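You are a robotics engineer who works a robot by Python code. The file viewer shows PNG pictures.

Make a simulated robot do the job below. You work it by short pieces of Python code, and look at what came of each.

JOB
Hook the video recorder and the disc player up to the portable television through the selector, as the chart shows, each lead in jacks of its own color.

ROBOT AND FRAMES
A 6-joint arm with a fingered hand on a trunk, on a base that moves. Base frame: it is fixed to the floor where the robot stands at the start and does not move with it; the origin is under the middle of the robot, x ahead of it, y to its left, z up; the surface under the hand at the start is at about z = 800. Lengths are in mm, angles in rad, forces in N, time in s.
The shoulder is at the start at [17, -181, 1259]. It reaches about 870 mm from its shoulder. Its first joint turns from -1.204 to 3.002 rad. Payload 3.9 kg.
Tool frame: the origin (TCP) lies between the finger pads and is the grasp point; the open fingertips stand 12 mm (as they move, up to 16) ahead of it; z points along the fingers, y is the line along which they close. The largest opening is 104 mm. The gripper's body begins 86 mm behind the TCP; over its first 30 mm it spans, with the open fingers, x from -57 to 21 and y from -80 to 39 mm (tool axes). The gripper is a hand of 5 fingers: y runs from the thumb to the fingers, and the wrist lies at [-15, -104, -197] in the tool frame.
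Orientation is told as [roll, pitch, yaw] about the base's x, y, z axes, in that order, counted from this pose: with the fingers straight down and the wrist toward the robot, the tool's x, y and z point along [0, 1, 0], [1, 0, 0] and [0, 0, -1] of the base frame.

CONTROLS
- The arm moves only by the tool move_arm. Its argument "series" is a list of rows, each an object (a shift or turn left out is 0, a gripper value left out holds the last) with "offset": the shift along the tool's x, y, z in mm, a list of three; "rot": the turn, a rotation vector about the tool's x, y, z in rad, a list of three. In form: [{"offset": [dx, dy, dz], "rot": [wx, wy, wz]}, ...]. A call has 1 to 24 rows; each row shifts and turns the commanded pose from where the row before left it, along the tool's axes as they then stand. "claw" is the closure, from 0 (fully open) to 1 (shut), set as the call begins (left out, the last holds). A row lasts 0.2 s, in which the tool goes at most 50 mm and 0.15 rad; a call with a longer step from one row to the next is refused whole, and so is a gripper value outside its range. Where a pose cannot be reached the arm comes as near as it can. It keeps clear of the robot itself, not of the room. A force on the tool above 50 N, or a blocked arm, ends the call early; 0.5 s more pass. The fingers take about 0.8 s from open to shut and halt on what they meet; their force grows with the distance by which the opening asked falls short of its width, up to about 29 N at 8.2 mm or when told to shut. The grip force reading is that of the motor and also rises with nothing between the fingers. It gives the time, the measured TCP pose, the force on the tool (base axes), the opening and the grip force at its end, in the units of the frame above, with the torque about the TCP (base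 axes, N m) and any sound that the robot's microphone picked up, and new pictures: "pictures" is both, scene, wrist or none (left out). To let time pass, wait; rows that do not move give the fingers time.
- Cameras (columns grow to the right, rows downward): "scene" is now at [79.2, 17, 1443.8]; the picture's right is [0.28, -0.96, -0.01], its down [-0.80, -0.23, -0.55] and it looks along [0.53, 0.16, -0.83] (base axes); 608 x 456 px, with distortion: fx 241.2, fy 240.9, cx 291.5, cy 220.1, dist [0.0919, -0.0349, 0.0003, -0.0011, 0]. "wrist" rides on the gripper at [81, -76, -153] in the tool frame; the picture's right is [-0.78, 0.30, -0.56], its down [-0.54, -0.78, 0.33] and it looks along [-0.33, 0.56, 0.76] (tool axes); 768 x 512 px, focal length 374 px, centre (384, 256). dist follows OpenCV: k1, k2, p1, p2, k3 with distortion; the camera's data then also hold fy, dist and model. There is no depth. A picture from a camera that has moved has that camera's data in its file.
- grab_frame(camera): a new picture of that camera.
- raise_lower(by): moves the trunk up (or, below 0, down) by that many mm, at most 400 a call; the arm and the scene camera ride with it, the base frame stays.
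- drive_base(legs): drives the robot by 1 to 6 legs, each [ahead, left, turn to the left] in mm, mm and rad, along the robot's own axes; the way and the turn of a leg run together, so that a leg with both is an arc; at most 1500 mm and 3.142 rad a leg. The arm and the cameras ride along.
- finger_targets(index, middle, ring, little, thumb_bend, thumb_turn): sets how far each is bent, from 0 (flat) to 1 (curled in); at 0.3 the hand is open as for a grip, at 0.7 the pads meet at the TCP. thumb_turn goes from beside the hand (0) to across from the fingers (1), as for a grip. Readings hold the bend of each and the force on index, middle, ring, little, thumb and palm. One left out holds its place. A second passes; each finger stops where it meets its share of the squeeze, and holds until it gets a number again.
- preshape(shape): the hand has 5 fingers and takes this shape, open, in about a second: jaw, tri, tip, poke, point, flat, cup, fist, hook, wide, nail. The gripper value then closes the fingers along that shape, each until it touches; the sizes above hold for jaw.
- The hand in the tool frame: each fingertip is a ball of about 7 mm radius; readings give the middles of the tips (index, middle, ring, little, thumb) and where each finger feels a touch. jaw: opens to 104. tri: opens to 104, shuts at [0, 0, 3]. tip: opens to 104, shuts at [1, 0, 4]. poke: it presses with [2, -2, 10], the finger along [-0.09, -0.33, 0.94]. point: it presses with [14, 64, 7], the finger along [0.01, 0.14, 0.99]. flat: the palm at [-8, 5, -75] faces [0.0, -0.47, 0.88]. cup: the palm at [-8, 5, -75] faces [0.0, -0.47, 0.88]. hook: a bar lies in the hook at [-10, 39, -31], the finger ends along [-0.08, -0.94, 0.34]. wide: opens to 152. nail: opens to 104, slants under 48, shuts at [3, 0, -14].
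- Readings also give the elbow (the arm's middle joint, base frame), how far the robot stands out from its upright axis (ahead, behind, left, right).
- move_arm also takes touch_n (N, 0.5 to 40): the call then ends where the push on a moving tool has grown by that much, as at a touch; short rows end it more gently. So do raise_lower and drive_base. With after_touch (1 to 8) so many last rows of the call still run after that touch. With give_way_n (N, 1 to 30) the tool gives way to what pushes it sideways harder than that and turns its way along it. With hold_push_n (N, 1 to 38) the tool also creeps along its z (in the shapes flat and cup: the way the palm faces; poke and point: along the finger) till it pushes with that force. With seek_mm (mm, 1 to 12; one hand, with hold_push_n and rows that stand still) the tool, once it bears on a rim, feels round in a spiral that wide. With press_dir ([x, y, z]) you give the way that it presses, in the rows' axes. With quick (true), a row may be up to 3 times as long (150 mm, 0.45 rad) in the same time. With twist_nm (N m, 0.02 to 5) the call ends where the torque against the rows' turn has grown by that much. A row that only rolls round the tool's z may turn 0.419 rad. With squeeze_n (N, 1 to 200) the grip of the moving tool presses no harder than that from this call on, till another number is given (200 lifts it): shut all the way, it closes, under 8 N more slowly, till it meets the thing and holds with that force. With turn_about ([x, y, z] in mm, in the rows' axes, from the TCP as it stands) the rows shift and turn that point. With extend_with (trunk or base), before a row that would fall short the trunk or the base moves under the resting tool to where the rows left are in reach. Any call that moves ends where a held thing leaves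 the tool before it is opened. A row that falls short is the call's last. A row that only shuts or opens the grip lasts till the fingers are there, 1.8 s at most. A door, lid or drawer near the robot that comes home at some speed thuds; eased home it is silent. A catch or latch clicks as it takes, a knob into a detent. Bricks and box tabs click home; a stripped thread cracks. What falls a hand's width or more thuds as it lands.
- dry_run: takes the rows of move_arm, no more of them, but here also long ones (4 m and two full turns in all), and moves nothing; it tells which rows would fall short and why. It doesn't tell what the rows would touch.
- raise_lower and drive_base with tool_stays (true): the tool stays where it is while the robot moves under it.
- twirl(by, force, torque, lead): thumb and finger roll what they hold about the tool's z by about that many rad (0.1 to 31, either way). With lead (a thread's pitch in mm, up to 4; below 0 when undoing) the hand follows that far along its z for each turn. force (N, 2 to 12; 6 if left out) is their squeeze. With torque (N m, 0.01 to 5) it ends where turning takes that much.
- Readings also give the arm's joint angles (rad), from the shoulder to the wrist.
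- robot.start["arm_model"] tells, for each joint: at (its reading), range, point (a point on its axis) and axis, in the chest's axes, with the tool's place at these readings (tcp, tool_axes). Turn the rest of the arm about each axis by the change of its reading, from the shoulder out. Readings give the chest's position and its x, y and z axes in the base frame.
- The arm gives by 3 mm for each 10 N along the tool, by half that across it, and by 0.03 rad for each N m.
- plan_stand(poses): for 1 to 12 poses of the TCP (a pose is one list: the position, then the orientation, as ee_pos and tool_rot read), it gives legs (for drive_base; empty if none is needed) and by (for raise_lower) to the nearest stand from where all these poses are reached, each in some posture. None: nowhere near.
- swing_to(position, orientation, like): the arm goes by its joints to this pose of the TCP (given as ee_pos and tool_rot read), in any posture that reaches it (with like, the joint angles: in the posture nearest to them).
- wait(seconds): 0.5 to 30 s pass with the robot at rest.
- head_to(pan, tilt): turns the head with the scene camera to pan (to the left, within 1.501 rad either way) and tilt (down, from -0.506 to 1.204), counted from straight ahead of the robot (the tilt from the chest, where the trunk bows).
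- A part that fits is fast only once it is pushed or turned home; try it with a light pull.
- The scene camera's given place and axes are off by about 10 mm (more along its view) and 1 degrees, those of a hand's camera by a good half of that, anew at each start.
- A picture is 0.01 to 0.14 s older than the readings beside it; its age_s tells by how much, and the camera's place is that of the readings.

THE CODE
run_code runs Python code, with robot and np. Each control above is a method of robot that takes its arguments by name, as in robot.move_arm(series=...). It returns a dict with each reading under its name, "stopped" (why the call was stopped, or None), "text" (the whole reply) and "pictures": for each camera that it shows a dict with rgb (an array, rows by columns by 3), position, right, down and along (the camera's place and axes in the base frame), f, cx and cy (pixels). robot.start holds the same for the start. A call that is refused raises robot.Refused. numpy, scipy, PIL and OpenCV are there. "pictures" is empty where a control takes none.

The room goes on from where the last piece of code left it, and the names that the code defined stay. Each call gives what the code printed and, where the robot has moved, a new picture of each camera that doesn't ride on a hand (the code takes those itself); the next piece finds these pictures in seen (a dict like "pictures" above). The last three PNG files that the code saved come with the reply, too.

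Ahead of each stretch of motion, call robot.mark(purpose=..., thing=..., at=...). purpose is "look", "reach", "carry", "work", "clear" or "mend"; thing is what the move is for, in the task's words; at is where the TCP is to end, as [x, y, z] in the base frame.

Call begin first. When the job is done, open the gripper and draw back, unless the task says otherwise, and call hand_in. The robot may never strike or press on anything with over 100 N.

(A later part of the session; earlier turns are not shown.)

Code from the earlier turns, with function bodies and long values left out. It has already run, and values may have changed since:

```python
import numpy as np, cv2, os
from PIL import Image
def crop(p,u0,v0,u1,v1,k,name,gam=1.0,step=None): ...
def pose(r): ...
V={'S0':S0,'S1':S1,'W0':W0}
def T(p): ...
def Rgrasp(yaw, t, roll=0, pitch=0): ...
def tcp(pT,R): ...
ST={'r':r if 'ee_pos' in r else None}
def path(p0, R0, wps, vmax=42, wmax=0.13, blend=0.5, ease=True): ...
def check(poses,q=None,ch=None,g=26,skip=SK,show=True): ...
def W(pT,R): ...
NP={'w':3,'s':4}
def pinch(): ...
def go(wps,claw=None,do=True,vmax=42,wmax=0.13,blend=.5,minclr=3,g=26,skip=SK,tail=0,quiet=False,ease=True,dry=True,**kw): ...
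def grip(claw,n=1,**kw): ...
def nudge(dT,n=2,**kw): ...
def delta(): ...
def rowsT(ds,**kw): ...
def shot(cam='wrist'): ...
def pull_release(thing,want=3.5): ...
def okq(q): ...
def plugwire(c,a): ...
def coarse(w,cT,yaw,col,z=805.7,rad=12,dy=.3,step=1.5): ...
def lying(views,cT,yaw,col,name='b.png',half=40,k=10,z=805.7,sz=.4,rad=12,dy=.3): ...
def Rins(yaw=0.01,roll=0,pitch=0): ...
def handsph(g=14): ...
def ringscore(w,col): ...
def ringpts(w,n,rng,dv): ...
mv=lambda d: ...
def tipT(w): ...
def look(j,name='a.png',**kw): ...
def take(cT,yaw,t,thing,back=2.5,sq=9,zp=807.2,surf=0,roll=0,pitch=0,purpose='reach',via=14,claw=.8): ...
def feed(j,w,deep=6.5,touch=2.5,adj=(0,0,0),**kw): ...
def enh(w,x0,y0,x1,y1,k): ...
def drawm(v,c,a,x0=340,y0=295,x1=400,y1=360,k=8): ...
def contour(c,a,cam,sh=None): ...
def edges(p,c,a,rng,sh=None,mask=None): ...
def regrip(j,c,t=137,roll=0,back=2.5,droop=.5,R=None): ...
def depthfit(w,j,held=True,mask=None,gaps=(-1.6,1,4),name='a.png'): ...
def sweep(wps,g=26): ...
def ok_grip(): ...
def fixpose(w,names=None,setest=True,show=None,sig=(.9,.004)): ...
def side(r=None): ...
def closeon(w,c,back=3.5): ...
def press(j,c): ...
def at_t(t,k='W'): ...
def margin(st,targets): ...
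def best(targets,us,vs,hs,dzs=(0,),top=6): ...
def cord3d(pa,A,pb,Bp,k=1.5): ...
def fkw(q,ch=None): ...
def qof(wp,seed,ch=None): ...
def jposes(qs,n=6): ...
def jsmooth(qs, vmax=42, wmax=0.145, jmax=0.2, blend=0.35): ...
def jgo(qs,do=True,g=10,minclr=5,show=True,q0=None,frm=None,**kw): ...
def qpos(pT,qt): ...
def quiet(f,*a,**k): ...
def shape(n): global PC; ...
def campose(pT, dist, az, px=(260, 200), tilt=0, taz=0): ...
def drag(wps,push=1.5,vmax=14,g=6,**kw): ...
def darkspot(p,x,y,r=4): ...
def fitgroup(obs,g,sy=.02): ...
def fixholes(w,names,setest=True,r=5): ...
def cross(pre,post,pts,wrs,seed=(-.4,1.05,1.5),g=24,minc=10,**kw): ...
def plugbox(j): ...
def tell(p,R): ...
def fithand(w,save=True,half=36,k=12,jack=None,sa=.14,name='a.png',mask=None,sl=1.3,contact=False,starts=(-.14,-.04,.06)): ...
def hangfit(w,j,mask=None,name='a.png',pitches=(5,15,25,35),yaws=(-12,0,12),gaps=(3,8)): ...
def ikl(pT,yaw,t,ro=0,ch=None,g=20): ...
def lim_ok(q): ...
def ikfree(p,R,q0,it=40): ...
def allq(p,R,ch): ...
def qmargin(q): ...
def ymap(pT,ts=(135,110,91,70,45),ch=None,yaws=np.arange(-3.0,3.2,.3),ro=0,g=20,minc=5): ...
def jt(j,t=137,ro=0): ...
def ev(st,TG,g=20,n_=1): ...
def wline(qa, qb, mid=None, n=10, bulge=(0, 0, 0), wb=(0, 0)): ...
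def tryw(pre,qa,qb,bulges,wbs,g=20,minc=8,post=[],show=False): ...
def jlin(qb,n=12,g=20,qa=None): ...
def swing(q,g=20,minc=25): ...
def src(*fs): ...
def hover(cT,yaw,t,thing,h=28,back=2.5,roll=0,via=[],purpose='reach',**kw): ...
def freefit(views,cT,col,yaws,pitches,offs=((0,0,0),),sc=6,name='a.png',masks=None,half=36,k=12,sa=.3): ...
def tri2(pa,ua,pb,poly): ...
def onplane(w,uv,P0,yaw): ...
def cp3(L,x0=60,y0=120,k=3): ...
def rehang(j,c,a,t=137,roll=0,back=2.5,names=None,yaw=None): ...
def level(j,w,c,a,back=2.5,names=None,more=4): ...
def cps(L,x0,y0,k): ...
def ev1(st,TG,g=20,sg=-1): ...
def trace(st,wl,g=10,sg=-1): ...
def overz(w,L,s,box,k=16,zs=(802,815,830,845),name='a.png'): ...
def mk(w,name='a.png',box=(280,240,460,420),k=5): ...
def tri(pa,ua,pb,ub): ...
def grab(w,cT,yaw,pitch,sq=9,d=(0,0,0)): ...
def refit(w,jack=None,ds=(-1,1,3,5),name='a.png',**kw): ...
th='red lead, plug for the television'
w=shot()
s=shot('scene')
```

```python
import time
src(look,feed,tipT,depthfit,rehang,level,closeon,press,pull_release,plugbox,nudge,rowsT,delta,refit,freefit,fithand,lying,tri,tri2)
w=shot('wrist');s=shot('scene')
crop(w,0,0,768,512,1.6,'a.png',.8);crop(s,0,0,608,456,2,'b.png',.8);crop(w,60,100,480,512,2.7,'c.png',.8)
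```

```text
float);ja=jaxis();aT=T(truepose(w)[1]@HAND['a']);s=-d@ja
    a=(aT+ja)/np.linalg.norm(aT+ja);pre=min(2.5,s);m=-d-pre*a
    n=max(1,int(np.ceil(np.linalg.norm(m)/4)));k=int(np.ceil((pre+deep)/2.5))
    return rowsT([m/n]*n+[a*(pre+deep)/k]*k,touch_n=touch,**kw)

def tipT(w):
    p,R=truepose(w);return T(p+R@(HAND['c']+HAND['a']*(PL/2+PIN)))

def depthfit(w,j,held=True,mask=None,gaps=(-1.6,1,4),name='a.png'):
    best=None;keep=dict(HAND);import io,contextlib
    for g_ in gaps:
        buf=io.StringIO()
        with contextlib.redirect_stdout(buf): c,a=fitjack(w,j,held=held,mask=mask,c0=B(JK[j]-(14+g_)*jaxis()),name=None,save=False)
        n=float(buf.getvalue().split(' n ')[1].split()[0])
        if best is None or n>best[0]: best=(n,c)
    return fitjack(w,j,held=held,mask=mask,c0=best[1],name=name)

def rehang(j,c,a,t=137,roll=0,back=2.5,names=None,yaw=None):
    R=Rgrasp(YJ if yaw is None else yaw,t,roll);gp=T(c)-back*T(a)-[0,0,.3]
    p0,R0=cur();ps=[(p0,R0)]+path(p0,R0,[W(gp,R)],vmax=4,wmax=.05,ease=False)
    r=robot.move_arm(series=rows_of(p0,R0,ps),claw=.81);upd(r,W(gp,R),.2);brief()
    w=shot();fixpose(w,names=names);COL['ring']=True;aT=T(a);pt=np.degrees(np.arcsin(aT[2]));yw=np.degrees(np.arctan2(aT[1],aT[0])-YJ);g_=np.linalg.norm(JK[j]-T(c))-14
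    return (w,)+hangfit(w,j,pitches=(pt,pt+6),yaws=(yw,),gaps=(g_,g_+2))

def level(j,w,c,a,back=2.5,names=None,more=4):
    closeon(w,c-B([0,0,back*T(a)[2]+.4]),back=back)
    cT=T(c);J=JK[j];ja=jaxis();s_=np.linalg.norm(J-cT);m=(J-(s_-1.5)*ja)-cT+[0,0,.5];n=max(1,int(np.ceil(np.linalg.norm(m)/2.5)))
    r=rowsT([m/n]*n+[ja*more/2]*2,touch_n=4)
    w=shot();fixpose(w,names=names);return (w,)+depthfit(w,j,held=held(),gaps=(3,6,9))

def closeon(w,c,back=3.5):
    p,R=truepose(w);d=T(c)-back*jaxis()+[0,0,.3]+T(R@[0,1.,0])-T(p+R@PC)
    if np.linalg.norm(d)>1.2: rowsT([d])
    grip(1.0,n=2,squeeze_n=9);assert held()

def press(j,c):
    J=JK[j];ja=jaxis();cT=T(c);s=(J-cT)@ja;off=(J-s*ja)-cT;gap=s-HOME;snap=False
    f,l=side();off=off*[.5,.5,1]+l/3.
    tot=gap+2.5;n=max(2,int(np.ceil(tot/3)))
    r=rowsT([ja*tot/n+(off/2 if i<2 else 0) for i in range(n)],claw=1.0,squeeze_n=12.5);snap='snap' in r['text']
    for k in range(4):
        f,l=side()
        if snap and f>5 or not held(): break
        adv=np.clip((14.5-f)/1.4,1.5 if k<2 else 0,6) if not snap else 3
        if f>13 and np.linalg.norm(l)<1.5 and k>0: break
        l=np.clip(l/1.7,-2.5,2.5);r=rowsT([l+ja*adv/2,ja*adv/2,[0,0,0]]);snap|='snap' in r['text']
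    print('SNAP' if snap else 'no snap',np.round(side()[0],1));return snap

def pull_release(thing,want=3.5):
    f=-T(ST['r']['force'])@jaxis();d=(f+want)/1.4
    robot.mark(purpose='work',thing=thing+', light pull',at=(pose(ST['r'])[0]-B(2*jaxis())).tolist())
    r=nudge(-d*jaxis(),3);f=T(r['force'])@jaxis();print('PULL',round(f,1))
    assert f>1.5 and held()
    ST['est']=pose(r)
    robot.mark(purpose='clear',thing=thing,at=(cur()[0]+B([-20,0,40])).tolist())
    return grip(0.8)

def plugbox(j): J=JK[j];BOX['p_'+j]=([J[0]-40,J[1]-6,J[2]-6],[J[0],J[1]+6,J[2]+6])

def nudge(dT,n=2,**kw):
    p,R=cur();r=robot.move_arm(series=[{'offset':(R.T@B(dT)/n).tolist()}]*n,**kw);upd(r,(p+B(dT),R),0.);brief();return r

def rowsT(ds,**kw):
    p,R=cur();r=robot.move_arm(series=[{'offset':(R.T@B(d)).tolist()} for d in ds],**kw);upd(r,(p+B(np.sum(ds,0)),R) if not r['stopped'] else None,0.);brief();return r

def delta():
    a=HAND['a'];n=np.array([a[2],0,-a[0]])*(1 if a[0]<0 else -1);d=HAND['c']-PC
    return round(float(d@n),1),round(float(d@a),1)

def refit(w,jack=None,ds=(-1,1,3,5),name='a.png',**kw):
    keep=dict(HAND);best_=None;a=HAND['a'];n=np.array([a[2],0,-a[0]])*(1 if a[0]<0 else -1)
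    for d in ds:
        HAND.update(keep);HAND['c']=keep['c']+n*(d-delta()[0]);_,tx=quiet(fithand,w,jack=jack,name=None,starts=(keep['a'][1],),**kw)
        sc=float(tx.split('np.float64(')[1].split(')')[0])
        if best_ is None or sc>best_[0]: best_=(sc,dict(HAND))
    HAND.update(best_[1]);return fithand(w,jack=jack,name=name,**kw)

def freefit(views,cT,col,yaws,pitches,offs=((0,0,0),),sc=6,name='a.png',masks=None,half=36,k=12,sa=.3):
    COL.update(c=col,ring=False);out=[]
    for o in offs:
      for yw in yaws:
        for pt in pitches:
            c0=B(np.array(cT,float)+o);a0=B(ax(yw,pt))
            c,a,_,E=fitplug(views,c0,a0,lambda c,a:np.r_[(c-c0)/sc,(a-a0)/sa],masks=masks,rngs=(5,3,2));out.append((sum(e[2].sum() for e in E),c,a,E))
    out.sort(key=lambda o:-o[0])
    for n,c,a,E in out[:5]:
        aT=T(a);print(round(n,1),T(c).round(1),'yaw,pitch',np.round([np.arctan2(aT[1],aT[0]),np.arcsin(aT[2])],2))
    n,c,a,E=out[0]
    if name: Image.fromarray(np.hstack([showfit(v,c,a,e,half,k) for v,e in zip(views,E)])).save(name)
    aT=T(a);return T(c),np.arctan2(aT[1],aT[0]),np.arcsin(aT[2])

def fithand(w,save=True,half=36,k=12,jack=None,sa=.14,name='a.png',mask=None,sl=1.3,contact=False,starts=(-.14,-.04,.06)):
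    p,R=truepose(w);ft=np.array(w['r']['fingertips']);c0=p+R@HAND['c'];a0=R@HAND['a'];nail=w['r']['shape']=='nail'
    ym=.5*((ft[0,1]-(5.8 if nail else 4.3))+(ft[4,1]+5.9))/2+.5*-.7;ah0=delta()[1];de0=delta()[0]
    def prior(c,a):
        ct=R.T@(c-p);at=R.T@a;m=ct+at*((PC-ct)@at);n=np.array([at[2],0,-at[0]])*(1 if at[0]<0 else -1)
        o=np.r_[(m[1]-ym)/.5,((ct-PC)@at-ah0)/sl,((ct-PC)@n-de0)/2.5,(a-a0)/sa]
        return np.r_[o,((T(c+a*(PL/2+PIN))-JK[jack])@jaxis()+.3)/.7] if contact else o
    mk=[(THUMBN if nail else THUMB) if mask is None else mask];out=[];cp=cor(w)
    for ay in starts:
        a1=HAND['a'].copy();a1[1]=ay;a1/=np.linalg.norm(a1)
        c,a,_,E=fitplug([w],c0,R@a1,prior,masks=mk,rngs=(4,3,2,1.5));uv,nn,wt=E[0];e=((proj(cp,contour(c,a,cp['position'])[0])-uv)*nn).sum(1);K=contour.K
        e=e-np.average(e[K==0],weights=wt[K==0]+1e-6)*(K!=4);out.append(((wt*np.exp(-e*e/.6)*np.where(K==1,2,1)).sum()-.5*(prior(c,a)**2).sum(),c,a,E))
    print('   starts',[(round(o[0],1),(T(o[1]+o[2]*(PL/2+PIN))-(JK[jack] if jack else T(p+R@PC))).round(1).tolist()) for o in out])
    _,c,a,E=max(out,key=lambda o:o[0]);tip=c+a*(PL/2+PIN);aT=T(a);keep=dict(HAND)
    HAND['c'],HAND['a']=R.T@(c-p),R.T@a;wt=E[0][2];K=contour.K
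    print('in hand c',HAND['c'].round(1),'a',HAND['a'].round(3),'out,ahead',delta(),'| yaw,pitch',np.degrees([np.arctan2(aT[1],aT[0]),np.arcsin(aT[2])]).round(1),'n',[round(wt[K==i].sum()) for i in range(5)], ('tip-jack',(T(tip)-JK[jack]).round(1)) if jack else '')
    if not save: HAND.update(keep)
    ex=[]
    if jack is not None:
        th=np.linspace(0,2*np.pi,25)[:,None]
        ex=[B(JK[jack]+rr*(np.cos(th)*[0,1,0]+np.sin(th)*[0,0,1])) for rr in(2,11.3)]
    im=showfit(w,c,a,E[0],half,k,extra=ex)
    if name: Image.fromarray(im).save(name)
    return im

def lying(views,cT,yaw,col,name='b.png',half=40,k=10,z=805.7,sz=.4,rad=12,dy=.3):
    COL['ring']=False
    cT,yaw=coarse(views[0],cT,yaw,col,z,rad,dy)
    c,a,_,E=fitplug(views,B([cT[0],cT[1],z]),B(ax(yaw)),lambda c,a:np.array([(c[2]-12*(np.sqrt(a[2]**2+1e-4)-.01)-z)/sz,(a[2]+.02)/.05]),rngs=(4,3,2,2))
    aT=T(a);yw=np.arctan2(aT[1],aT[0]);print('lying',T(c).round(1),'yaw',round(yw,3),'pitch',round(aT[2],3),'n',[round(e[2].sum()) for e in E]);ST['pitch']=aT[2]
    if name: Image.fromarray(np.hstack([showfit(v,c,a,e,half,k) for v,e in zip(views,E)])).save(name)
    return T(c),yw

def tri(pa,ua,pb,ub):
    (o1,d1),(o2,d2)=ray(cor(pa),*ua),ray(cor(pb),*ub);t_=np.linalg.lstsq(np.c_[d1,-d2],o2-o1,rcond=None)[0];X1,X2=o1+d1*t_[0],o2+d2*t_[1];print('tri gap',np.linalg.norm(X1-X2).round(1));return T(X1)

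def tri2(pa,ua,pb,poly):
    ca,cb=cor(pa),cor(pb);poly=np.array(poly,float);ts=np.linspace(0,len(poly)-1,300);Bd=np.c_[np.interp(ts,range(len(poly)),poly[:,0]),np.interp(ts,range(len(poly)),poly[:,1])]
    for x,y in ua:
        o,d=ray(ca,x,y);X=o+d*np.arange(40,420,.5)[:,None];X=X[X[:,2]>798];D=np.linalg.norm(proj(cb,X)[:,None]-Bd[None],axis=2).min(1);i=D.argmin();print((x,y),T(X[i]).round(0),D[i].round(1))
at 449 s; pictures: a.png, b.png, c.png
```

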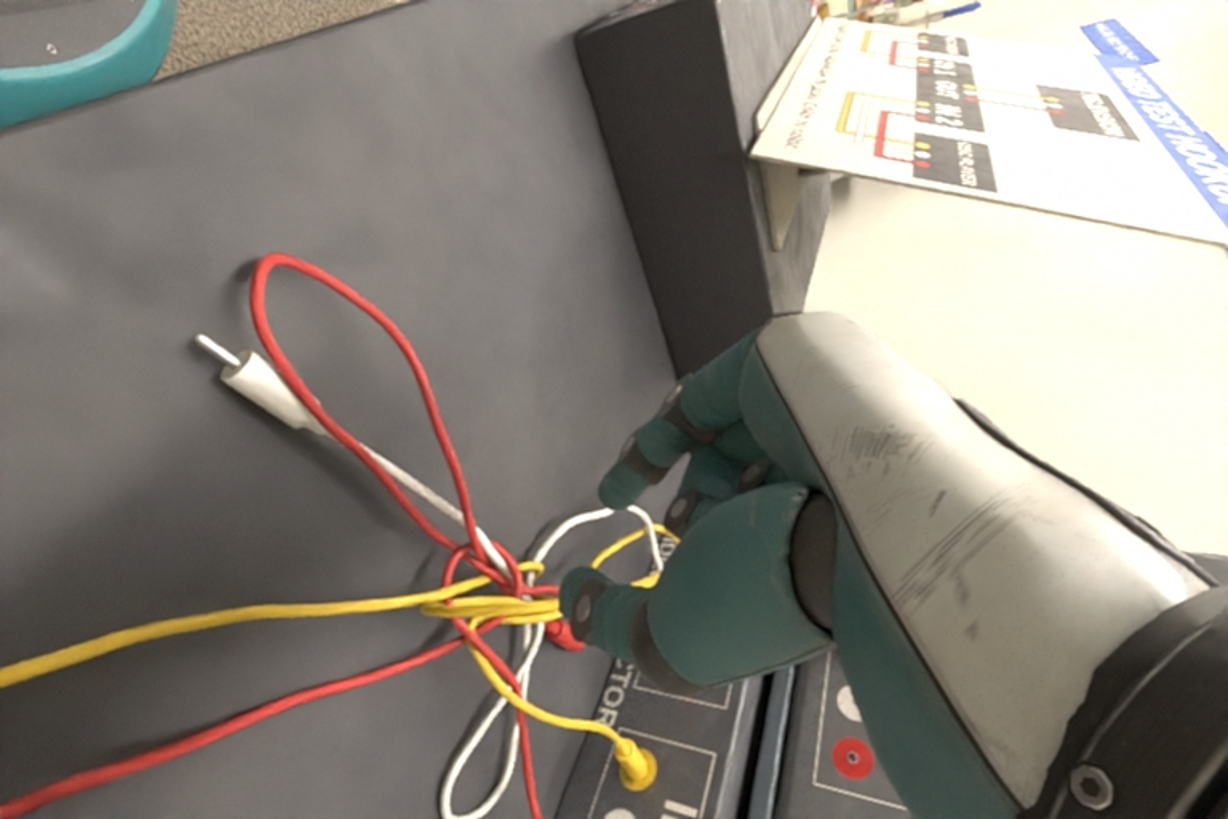

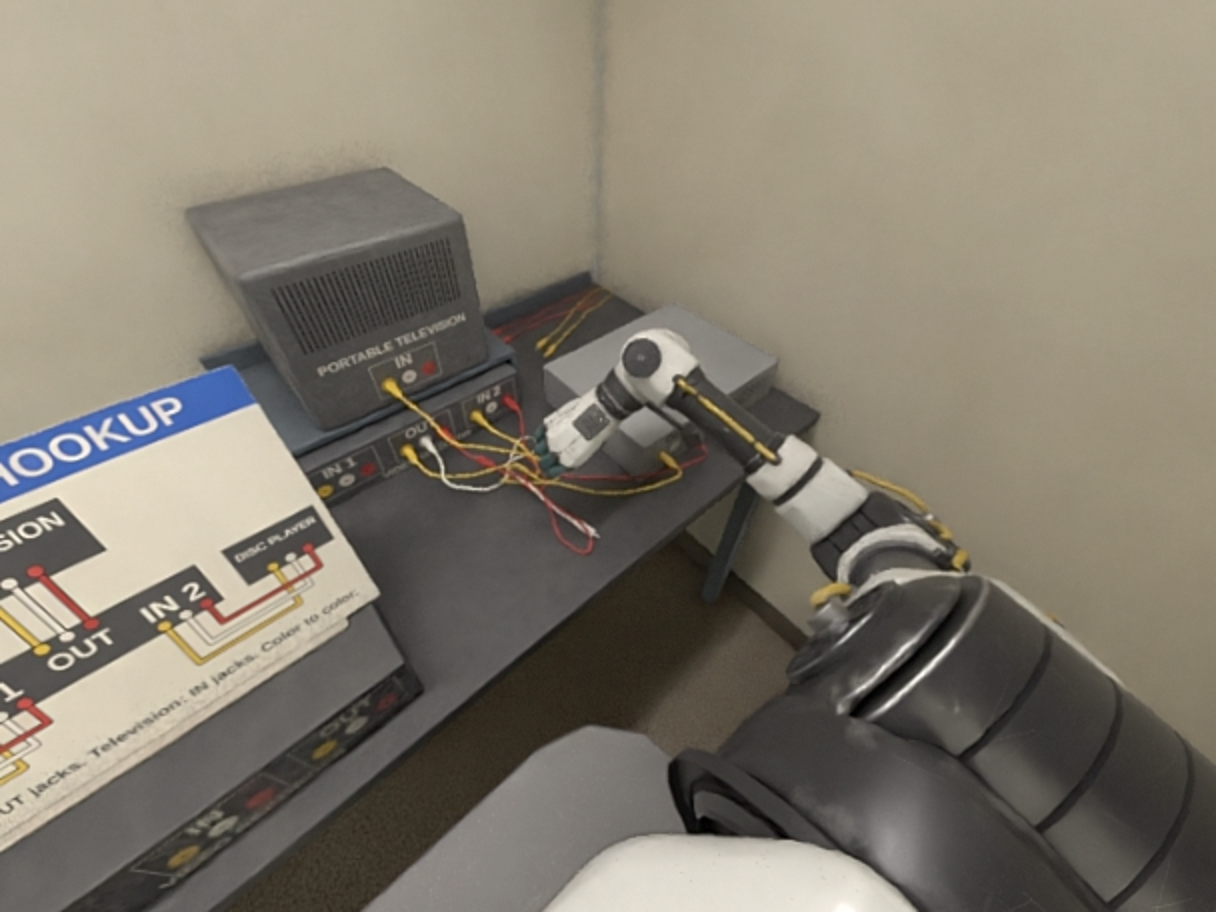

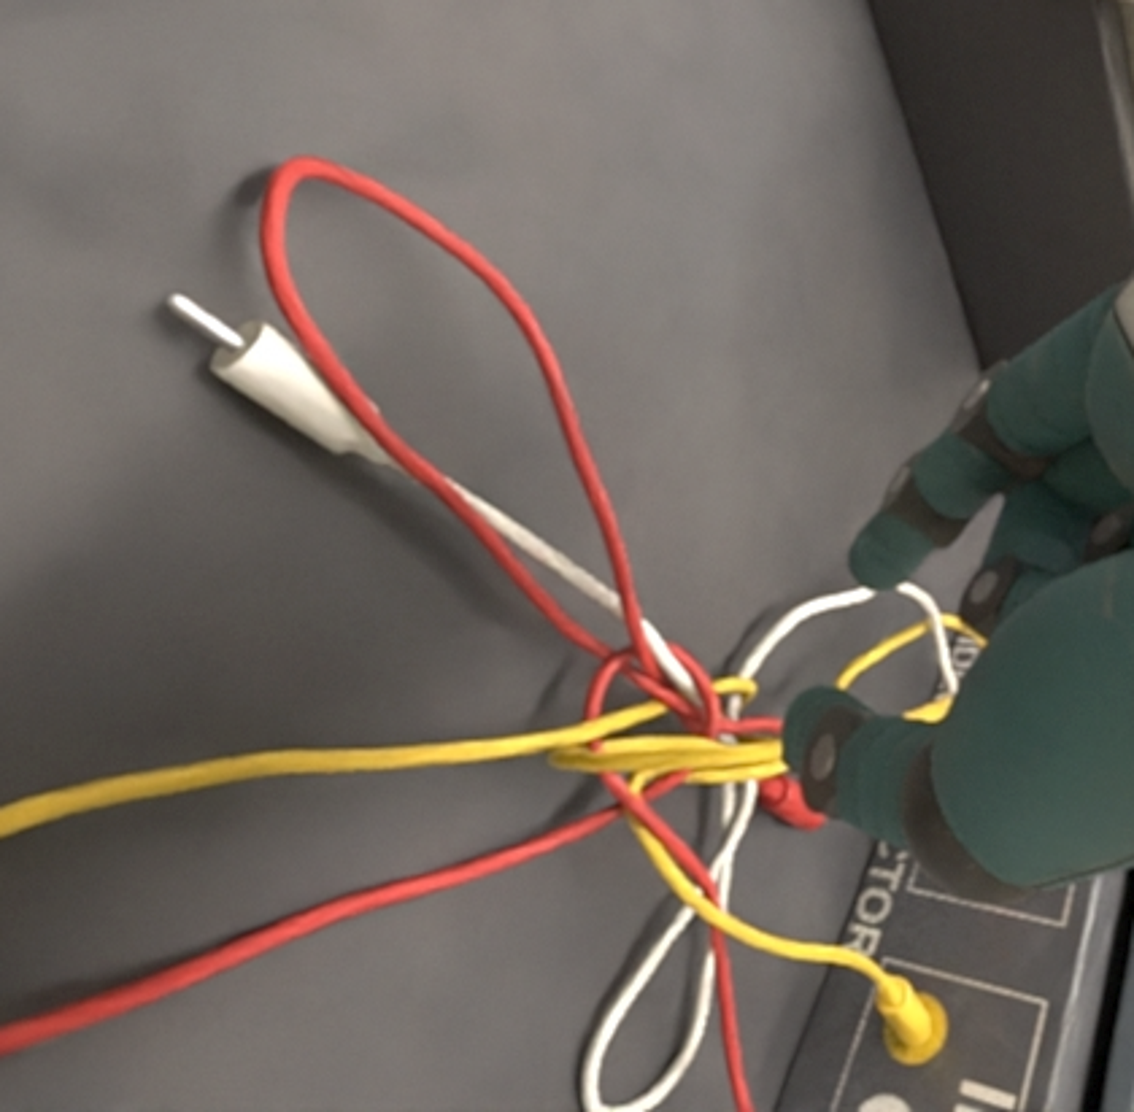

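```python
L=cps([(645,660),(625,590),(595,490),(560,400),(510,290),(410,210),(305,165)],60,100,2.7)
overz(w,L,s,(225,205,315,290),k=13)
crop(w,240,320,400,440,8,'b.png',.8)
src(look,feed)
```

```text
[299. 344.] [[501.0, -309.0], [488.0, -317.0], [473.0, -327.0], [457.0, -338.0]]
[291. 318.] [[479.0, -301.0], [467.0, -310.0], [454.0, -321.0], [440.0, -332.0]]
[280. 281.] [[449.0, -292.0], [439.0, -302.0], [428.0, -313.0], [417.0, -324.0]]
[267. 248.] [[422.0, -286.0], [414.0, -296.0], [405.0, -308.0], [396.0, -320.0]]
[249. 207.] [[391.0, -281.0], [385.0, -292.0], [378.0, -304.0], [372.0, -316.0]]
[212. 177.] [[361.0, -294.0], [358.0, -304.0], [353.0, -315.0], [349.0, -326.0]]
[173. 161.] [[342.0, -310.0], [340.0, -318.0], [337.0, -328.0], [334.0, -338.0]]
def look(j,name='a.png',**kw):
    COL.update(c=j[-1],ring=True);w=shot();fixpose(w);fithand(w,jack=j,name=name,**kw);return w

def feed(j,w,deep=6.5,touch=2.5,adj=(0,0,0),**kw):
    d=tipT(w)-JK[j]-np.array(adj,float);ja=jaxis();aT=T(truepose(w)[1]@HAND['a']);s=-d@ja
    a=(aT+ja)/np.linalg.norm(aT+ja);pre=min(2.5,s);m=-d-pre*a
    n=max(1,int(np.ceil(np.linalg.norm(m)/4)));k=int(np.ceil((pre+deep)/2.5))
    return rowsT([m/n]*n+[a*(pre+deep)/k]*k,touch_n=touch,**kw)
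at 449 s; pictures: a.png, b.png
```

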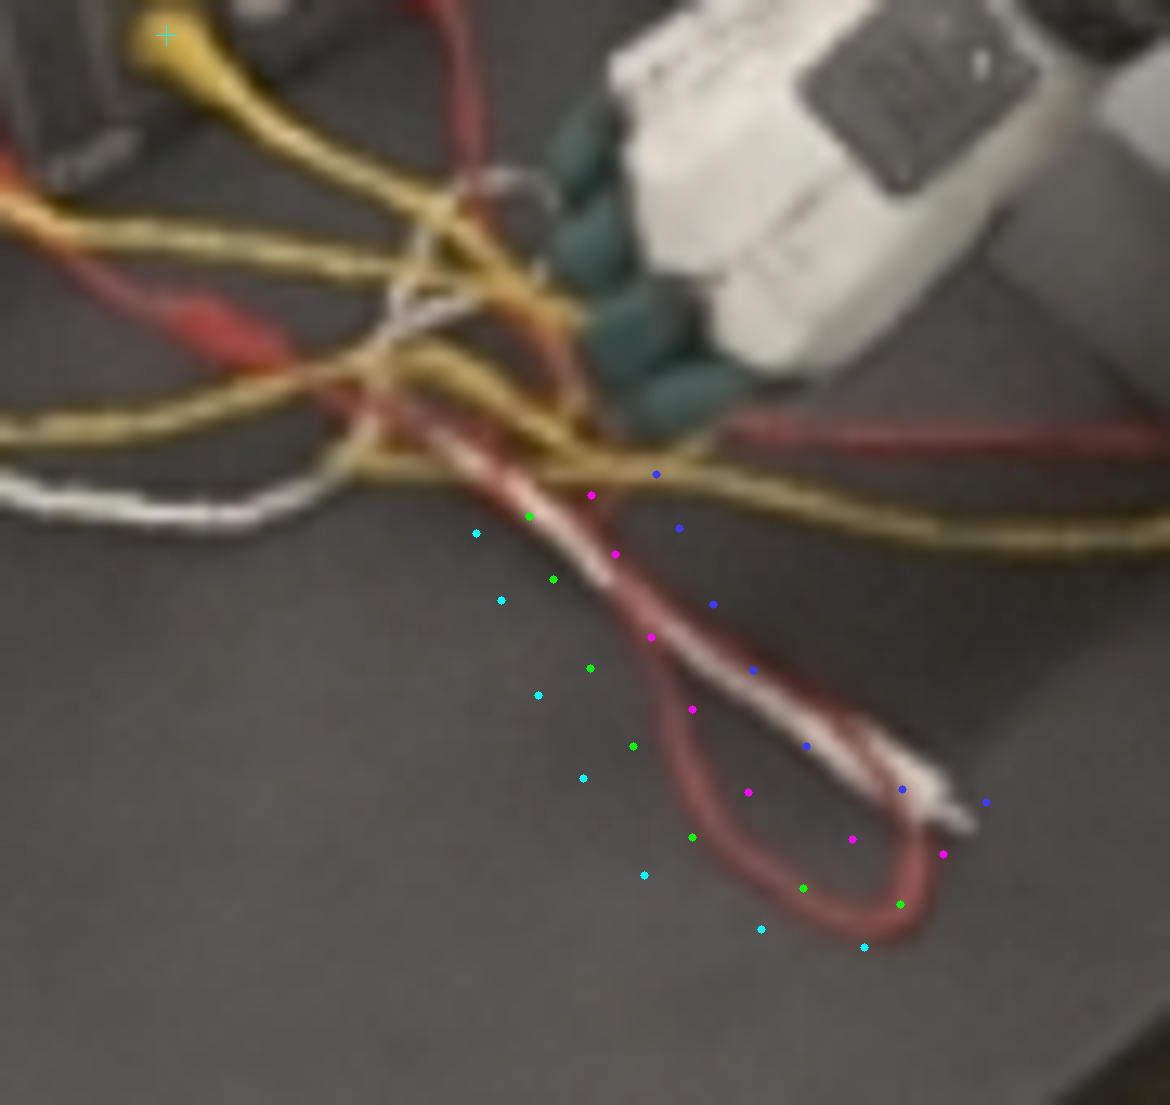

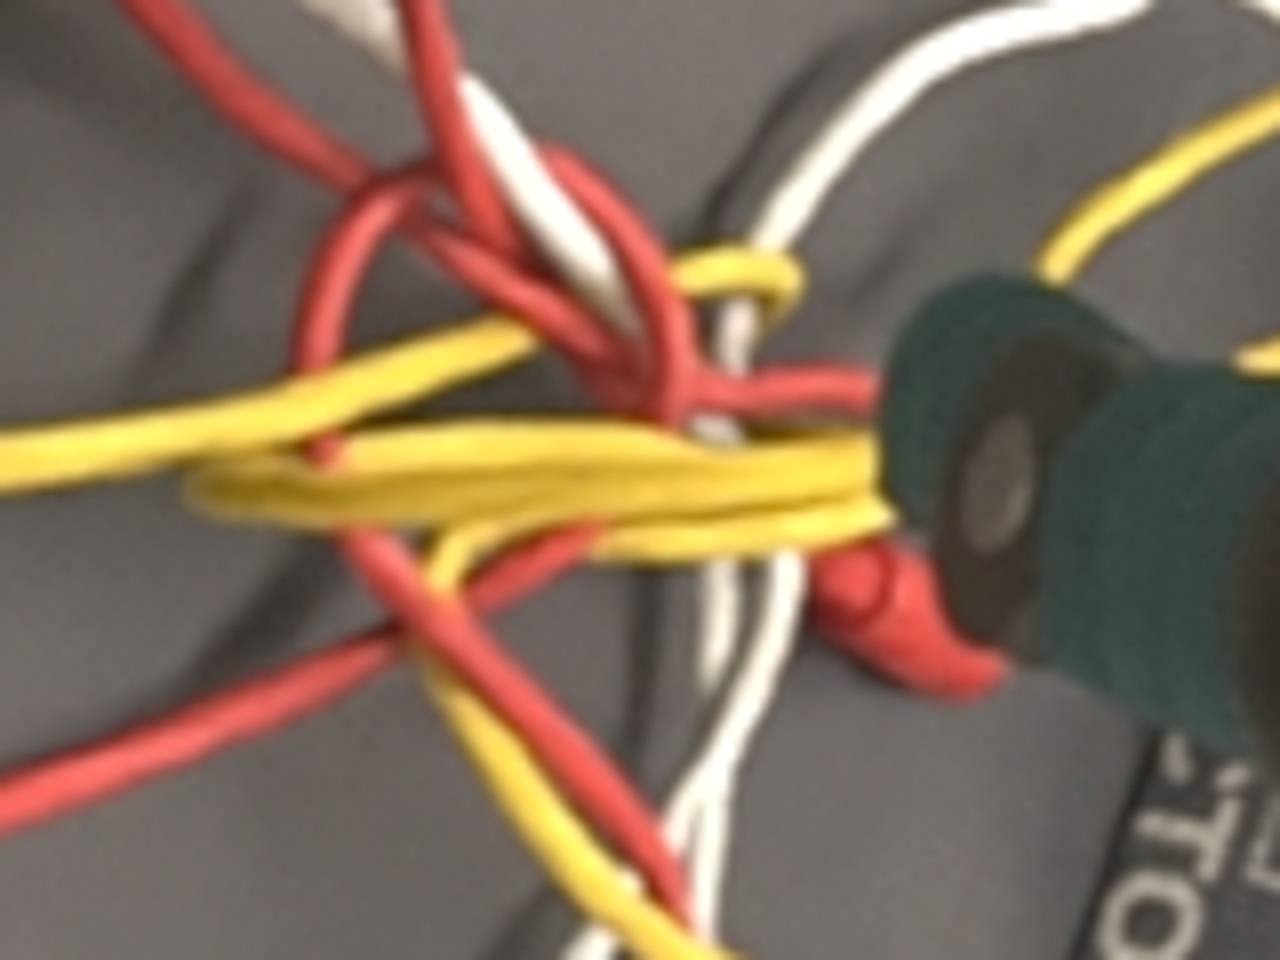

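```python
print(pinch(),np.round(ST['r']['joint angles'],2))
for yw in (-.3,-.15,0,.1):
    R=Rgrasp(yw,148);print(yw)
    go([W([420,-311,850],R),W([420,-311,823],R)],do=False,g=20)
R=Rgrasp(0,148)
p0,R0=W([420,-311,823],R)
for end in ([300,-260,880],[330,-230,890],[320,-290,900]):
    ps=path(p0,R0,[W([415,-305,858],R),W(end,R)]);check(ps,g=4)
```

```text
[ 440.388 -335.992  905.415] [ 0.18  0.84  0.    1.83  1.55 -1.39 -1.72]
-0.3
rows 6 ik err 0.0 jump 0.18 q end [-0.1   0.59  0.    1.99  0.97 -1.04 -1.31] [(72.0, 'palm', 'table', 5), (112.0, 'thb', 'disc', 0), (152.0, 'cam', 'p_dY', 0)]
every row is in reach
-0.15
rows 5 ik err 0.0 jump 0.15 q end [-0.06  0.65  0.    1.93  1.15 -1.09 -1.48] [(72.0, 'palm', 'table', 4), (103.0, 'wrist', 'disc', 4), (149.0, 'wrist', 'p_dY', 4)]
every row is in reach
0
rows 4 ik err 0.0 jump 0.11 q end [-0.01  0.67  0.    1.87  1.29 -1.18 -1.65] [(72.0, 'palm', 'table', 3), (90.0, 'wrist', 'disc', 3), (139.0, 'wrist', 'p_dY', 3)]
every row is in reach
0.1
rows 4 ik err 0.0 jump 0.08 q end [ 0.03  0.68  0.    1.82  1.35 -1.26 -1.76] [(72.0, 'palm', 'table', 3), (83.0, 'wrist', 'disc', 3), (129.0, 'cam', 'p_dY', 3)]
every row is in reach
rows 6 ik err 1.6 jump 0.26 q end [-0.78  1.45  0.    2.39  0.95 -0.3  -0.91] [(89.0, 'palm', 'table', 0), (105.0, 'flange', 'disc', 0), (154.0, 'wrist', 'p_dY', 0), (176.0, 'curl', 'rec', 5)]
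rows 6 ik err 0.0 jump 0.25 q end [-0.33  0.81  0.    2.4   1.1  -1.05 -1.24] [(88.0, 'palm', 'table', 0), (105.0, 'flange', 'disc', 0), (145.0, 'curl', 'rec', 5), (154.0, 'wrist', 'p_dY', 0)]
rows 5 ik err 43.4 jump 0.49 q end [-0.63  1.57  0.    2.36  1.47 -0.31 -1.25] [(91.0, 'palm', 'table', 0), (107.0, 'flange', 'disc', 0), (156.0, 'wrist', 'p_dY', 0), (206.0, 'curl', 'rec', 4)]
at 449 s; pictures: scene
```

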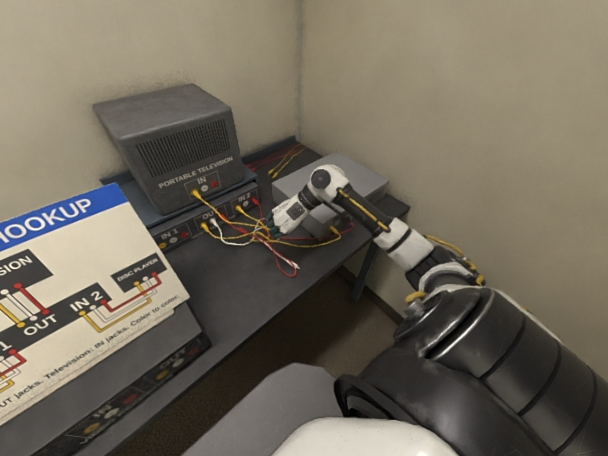

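```python
R=Rgrasp(-.2,148)
robot.mark(purpose='reach',thing=th+', cord',at=tcp(np.array([422,-311.5,824.]),R).tolist())
go([W([423,-312,846],R)],claw=.8,g=20)
w=shot();mk(w);crop(w,100,100,520,512,2.7,'b.png',.8)
```

```text
rows 5 ik err 0.0 jump 0.14 q end [-0.07  0.68  0.    2.    1.11 -1.08 -1.36] [(95.0, 'palm', 'table', 4), (111.0, 'thb', 'disc', 0), (150.0, 'cam', 'p_dY', 0)]
t 450.7 | pinch [ 421.9 -312.5  846.5] F [ 0.3 -0.2 -0.6] gap 23.0 grip 0.0 ff [0.0, 0.1, 0.0, 0.0, 0.0, 0.0] q [-0.07  0.68  2.01  1.1  -1.09 -1.34]
at 451 s; pictures: scene, a.png, b.png
```

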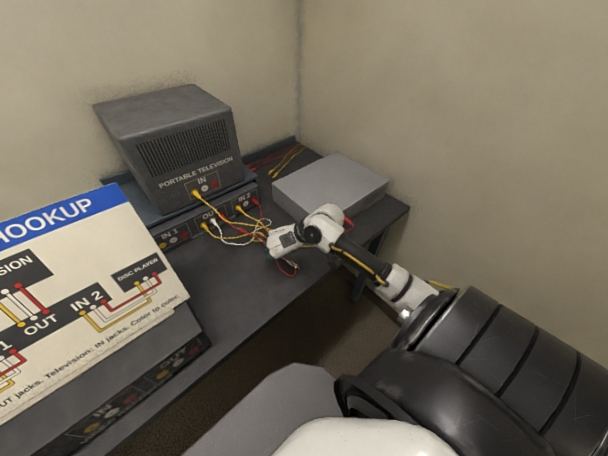

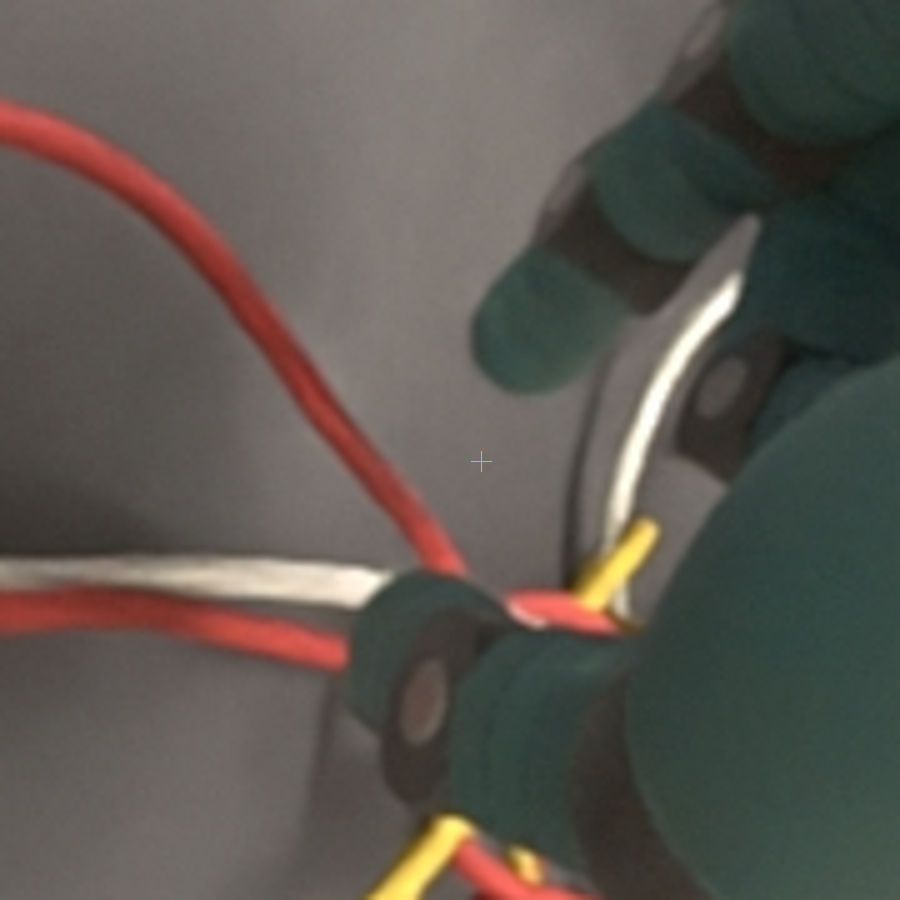

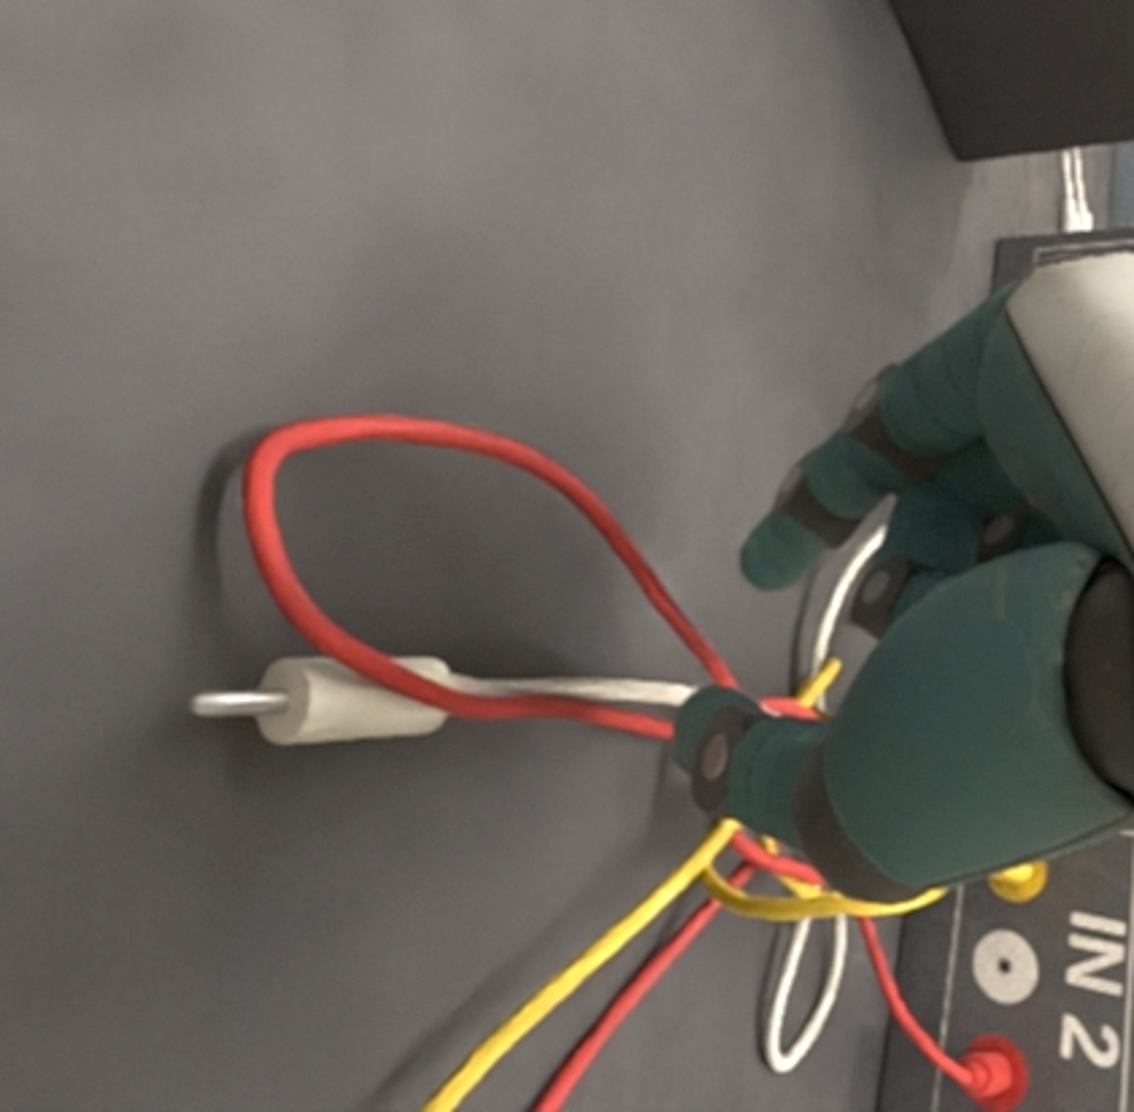

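```python
wp=V['W%d'%(NP['w']-2)]
tri2(w,cps([(440,555),(380,480),(300,380),(230,275),(150,190)],280,240,5),wp,L)
print('white');tri2(w,cps([(380,587),(200,575),(20,572)],280,240,5),wp,cps([(690,690),(610,600),(530,545),(450,485),(400,455)],60,100,2.7))
print('red out');tri2(w,cps([(340,648),(200,622),(50,608)],280,240,5),wp,cps([(680,705),(600,650),(540,600),(450,490),(380,430),(310,340)],60,100,2.7))
```

```text
(367.6, 350.6) [ 478. -311.  812.] 0.1
(355.6, 335.6) [ 433. -313.  828.] 0.1
(339.6, 315.6) [ 412. -308.  829.] 0.1
(325.6, 294.6) [ 410. -298.  818.] 0.1
(309.6, 277.6) [ 395. -295.  817.] 0.1
white
(355.6, 357.0) [ 455. -320.  818.] 0.1
(319.6, 354.6) [ 427. -327.  813.] 0.2
(283.6, 354.0) [ 403. -333.  809.] 0.1
red out
(347.6, 369.2) [ 460. -327.  811.] 0.1
(319.6, 364.0) [ 429. -331.  812.] 0.1
(289.6, 361.2) [ 400. -336.  816.] 0.2
at 451 s; pictures: none, as the robot has not moved
```

```python
go([W([424,-310.5,821.5],R)],claw=.8,g=20,vmax=14,quiet=True)
grip(1.0,n=2,squeeze_n=12)
w=shot();mk(w)
```

```text
t 451.4 | pinch [ 425.4 -310.1  820.9] F [-0.1 -0.7  0.2] gap 23.0 grip 0.0 ff [0.0, 0.0, 0.0, 0.0, 0.0, 0.1] q [-0.06  0.61  1.95  1.07 -1.09 -1.42]
t 453.2 | pinch [ 425.2 -310.2  821.1] F [ 0.5 -0.4  0.6] gap 0.0 grip 12.4 ff [0.1, 0.0, 0.0, 0.0, 0.0, 0.0] q [-0.06  0.61  1.95  1.07 -1.09 -1.42]
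at 453 s; pictures: scene, a.png
```

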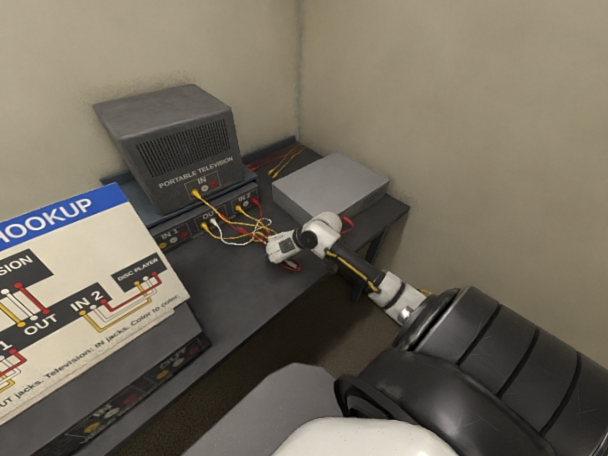

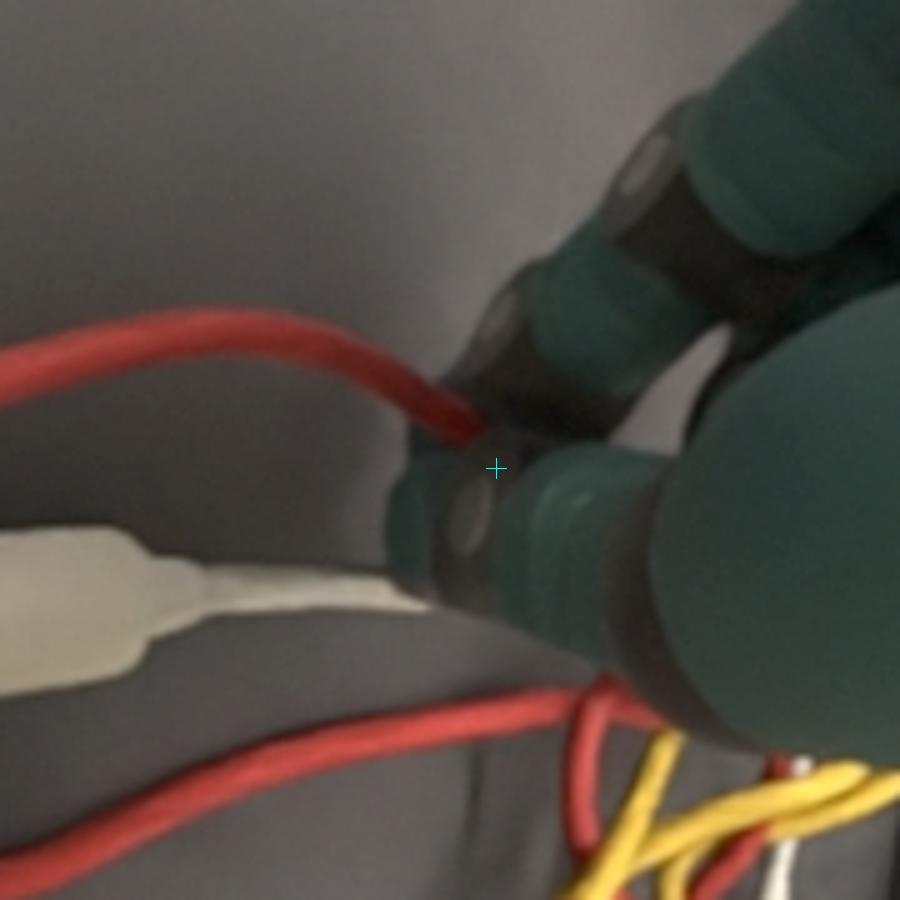

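```python
R2=Rgrasp(-.2,146)
robot.mark(purpose='work',thing=th+', draw it out of the crossing cords',at=tcp(np.array([325,-268,880.]),R2).tolist())
r=go([W([416,-306,856],R),W([325,-268,880],R2)],g=4,vmax=12,touch_n=4.5,ease=False)
print(r['stopped']);ST['est']=pose(ST['r'])
w=shot();s=shot('scene');crop(w,200,150,620,512,2.8,'a.png',.8);crop(s,190,180,340,300,7,'b.png',.8)
```

```text
rows 12 ik err 0.0 jump 0.06 q end [-0.55  1.    0.    2.4   0.87 -0.69 -0.96] [(81.0, 'palm', 'table', 0), (112.0, 'flange', 'disc', 0), (160.0, 'wrist', 'p_dY', 0), (180.0, 'curl', 'rec', 11)]
t 459.3 | pinch [ 324.6 -269.7  880.8] F [ 1.8 -0.3 -0.5] gap 0.0 grip 12.1 ff [0.0, 0.0, 0.0, 0.0, 0.1, 0.1] q [-0.55  1.    2.42  0.85 -0.71 -0.94]
None
at 460 s; pictures: scene, a.png, b.png
```

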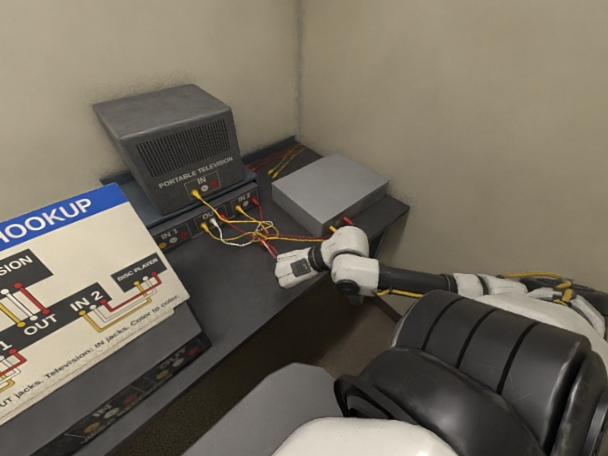

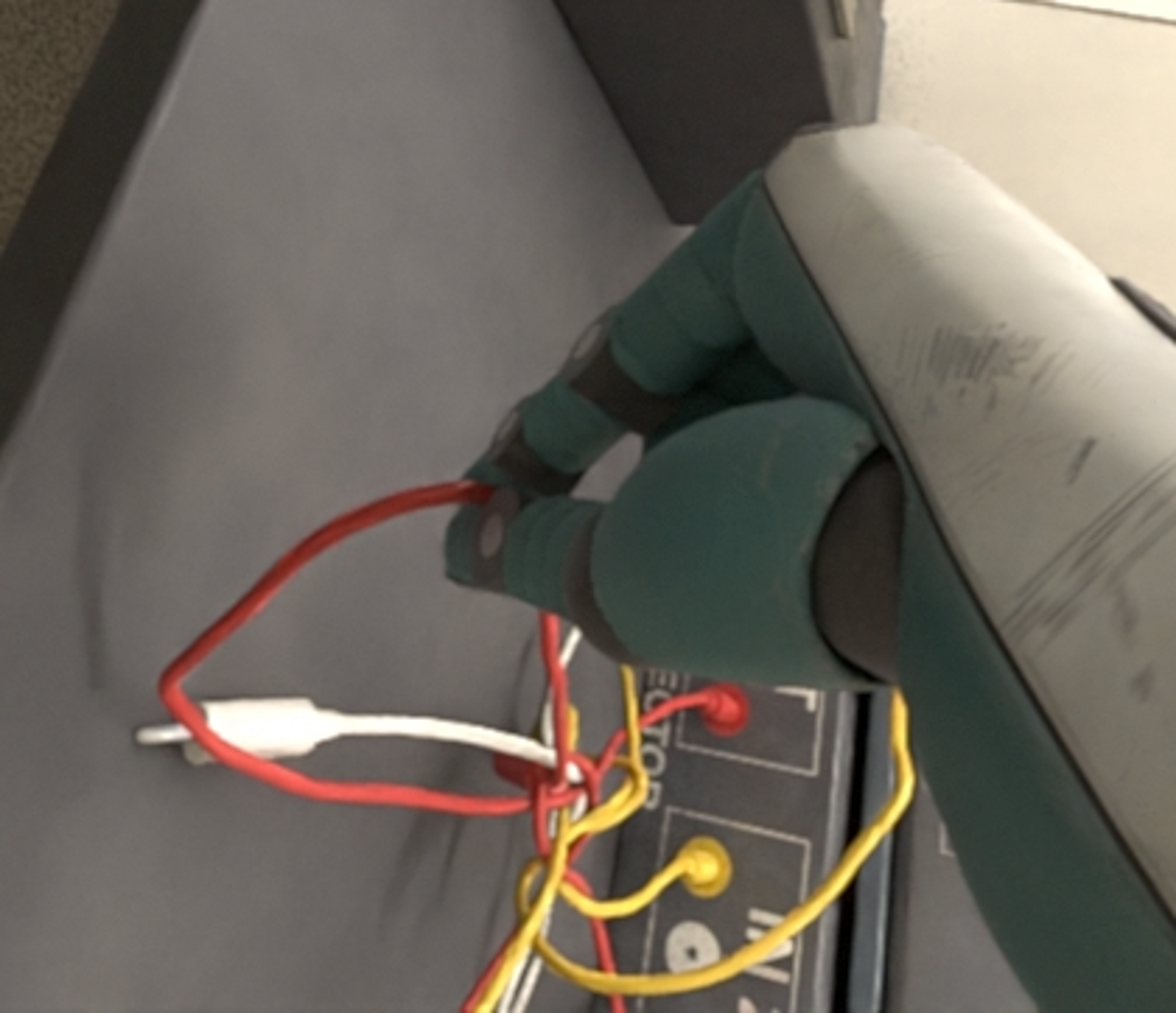

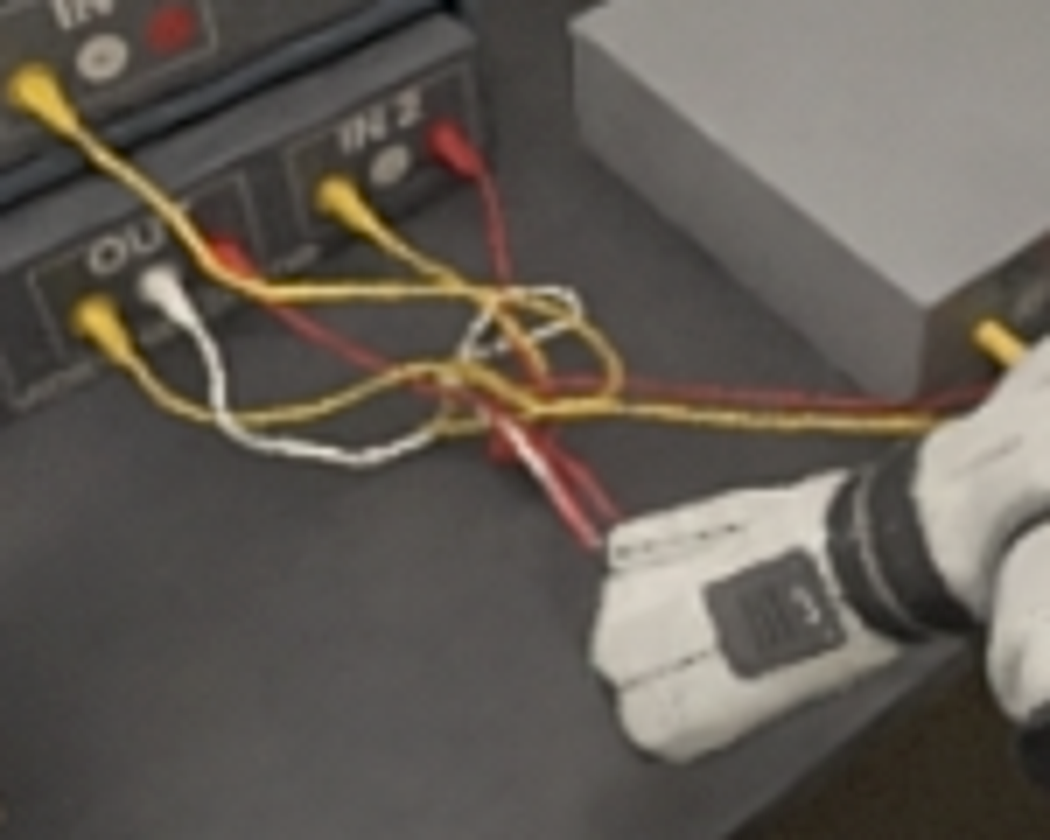

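```python
crop(w,350,370,450,480,11,'a.png',.8);crop(s,240,220,290,265,20,'b.png',.8)
print(T(ST['r']['force']))
```

```text
[ 1.794 -0.252 -0.5  ]
at 460 s; pictures: a.png, b.png
```

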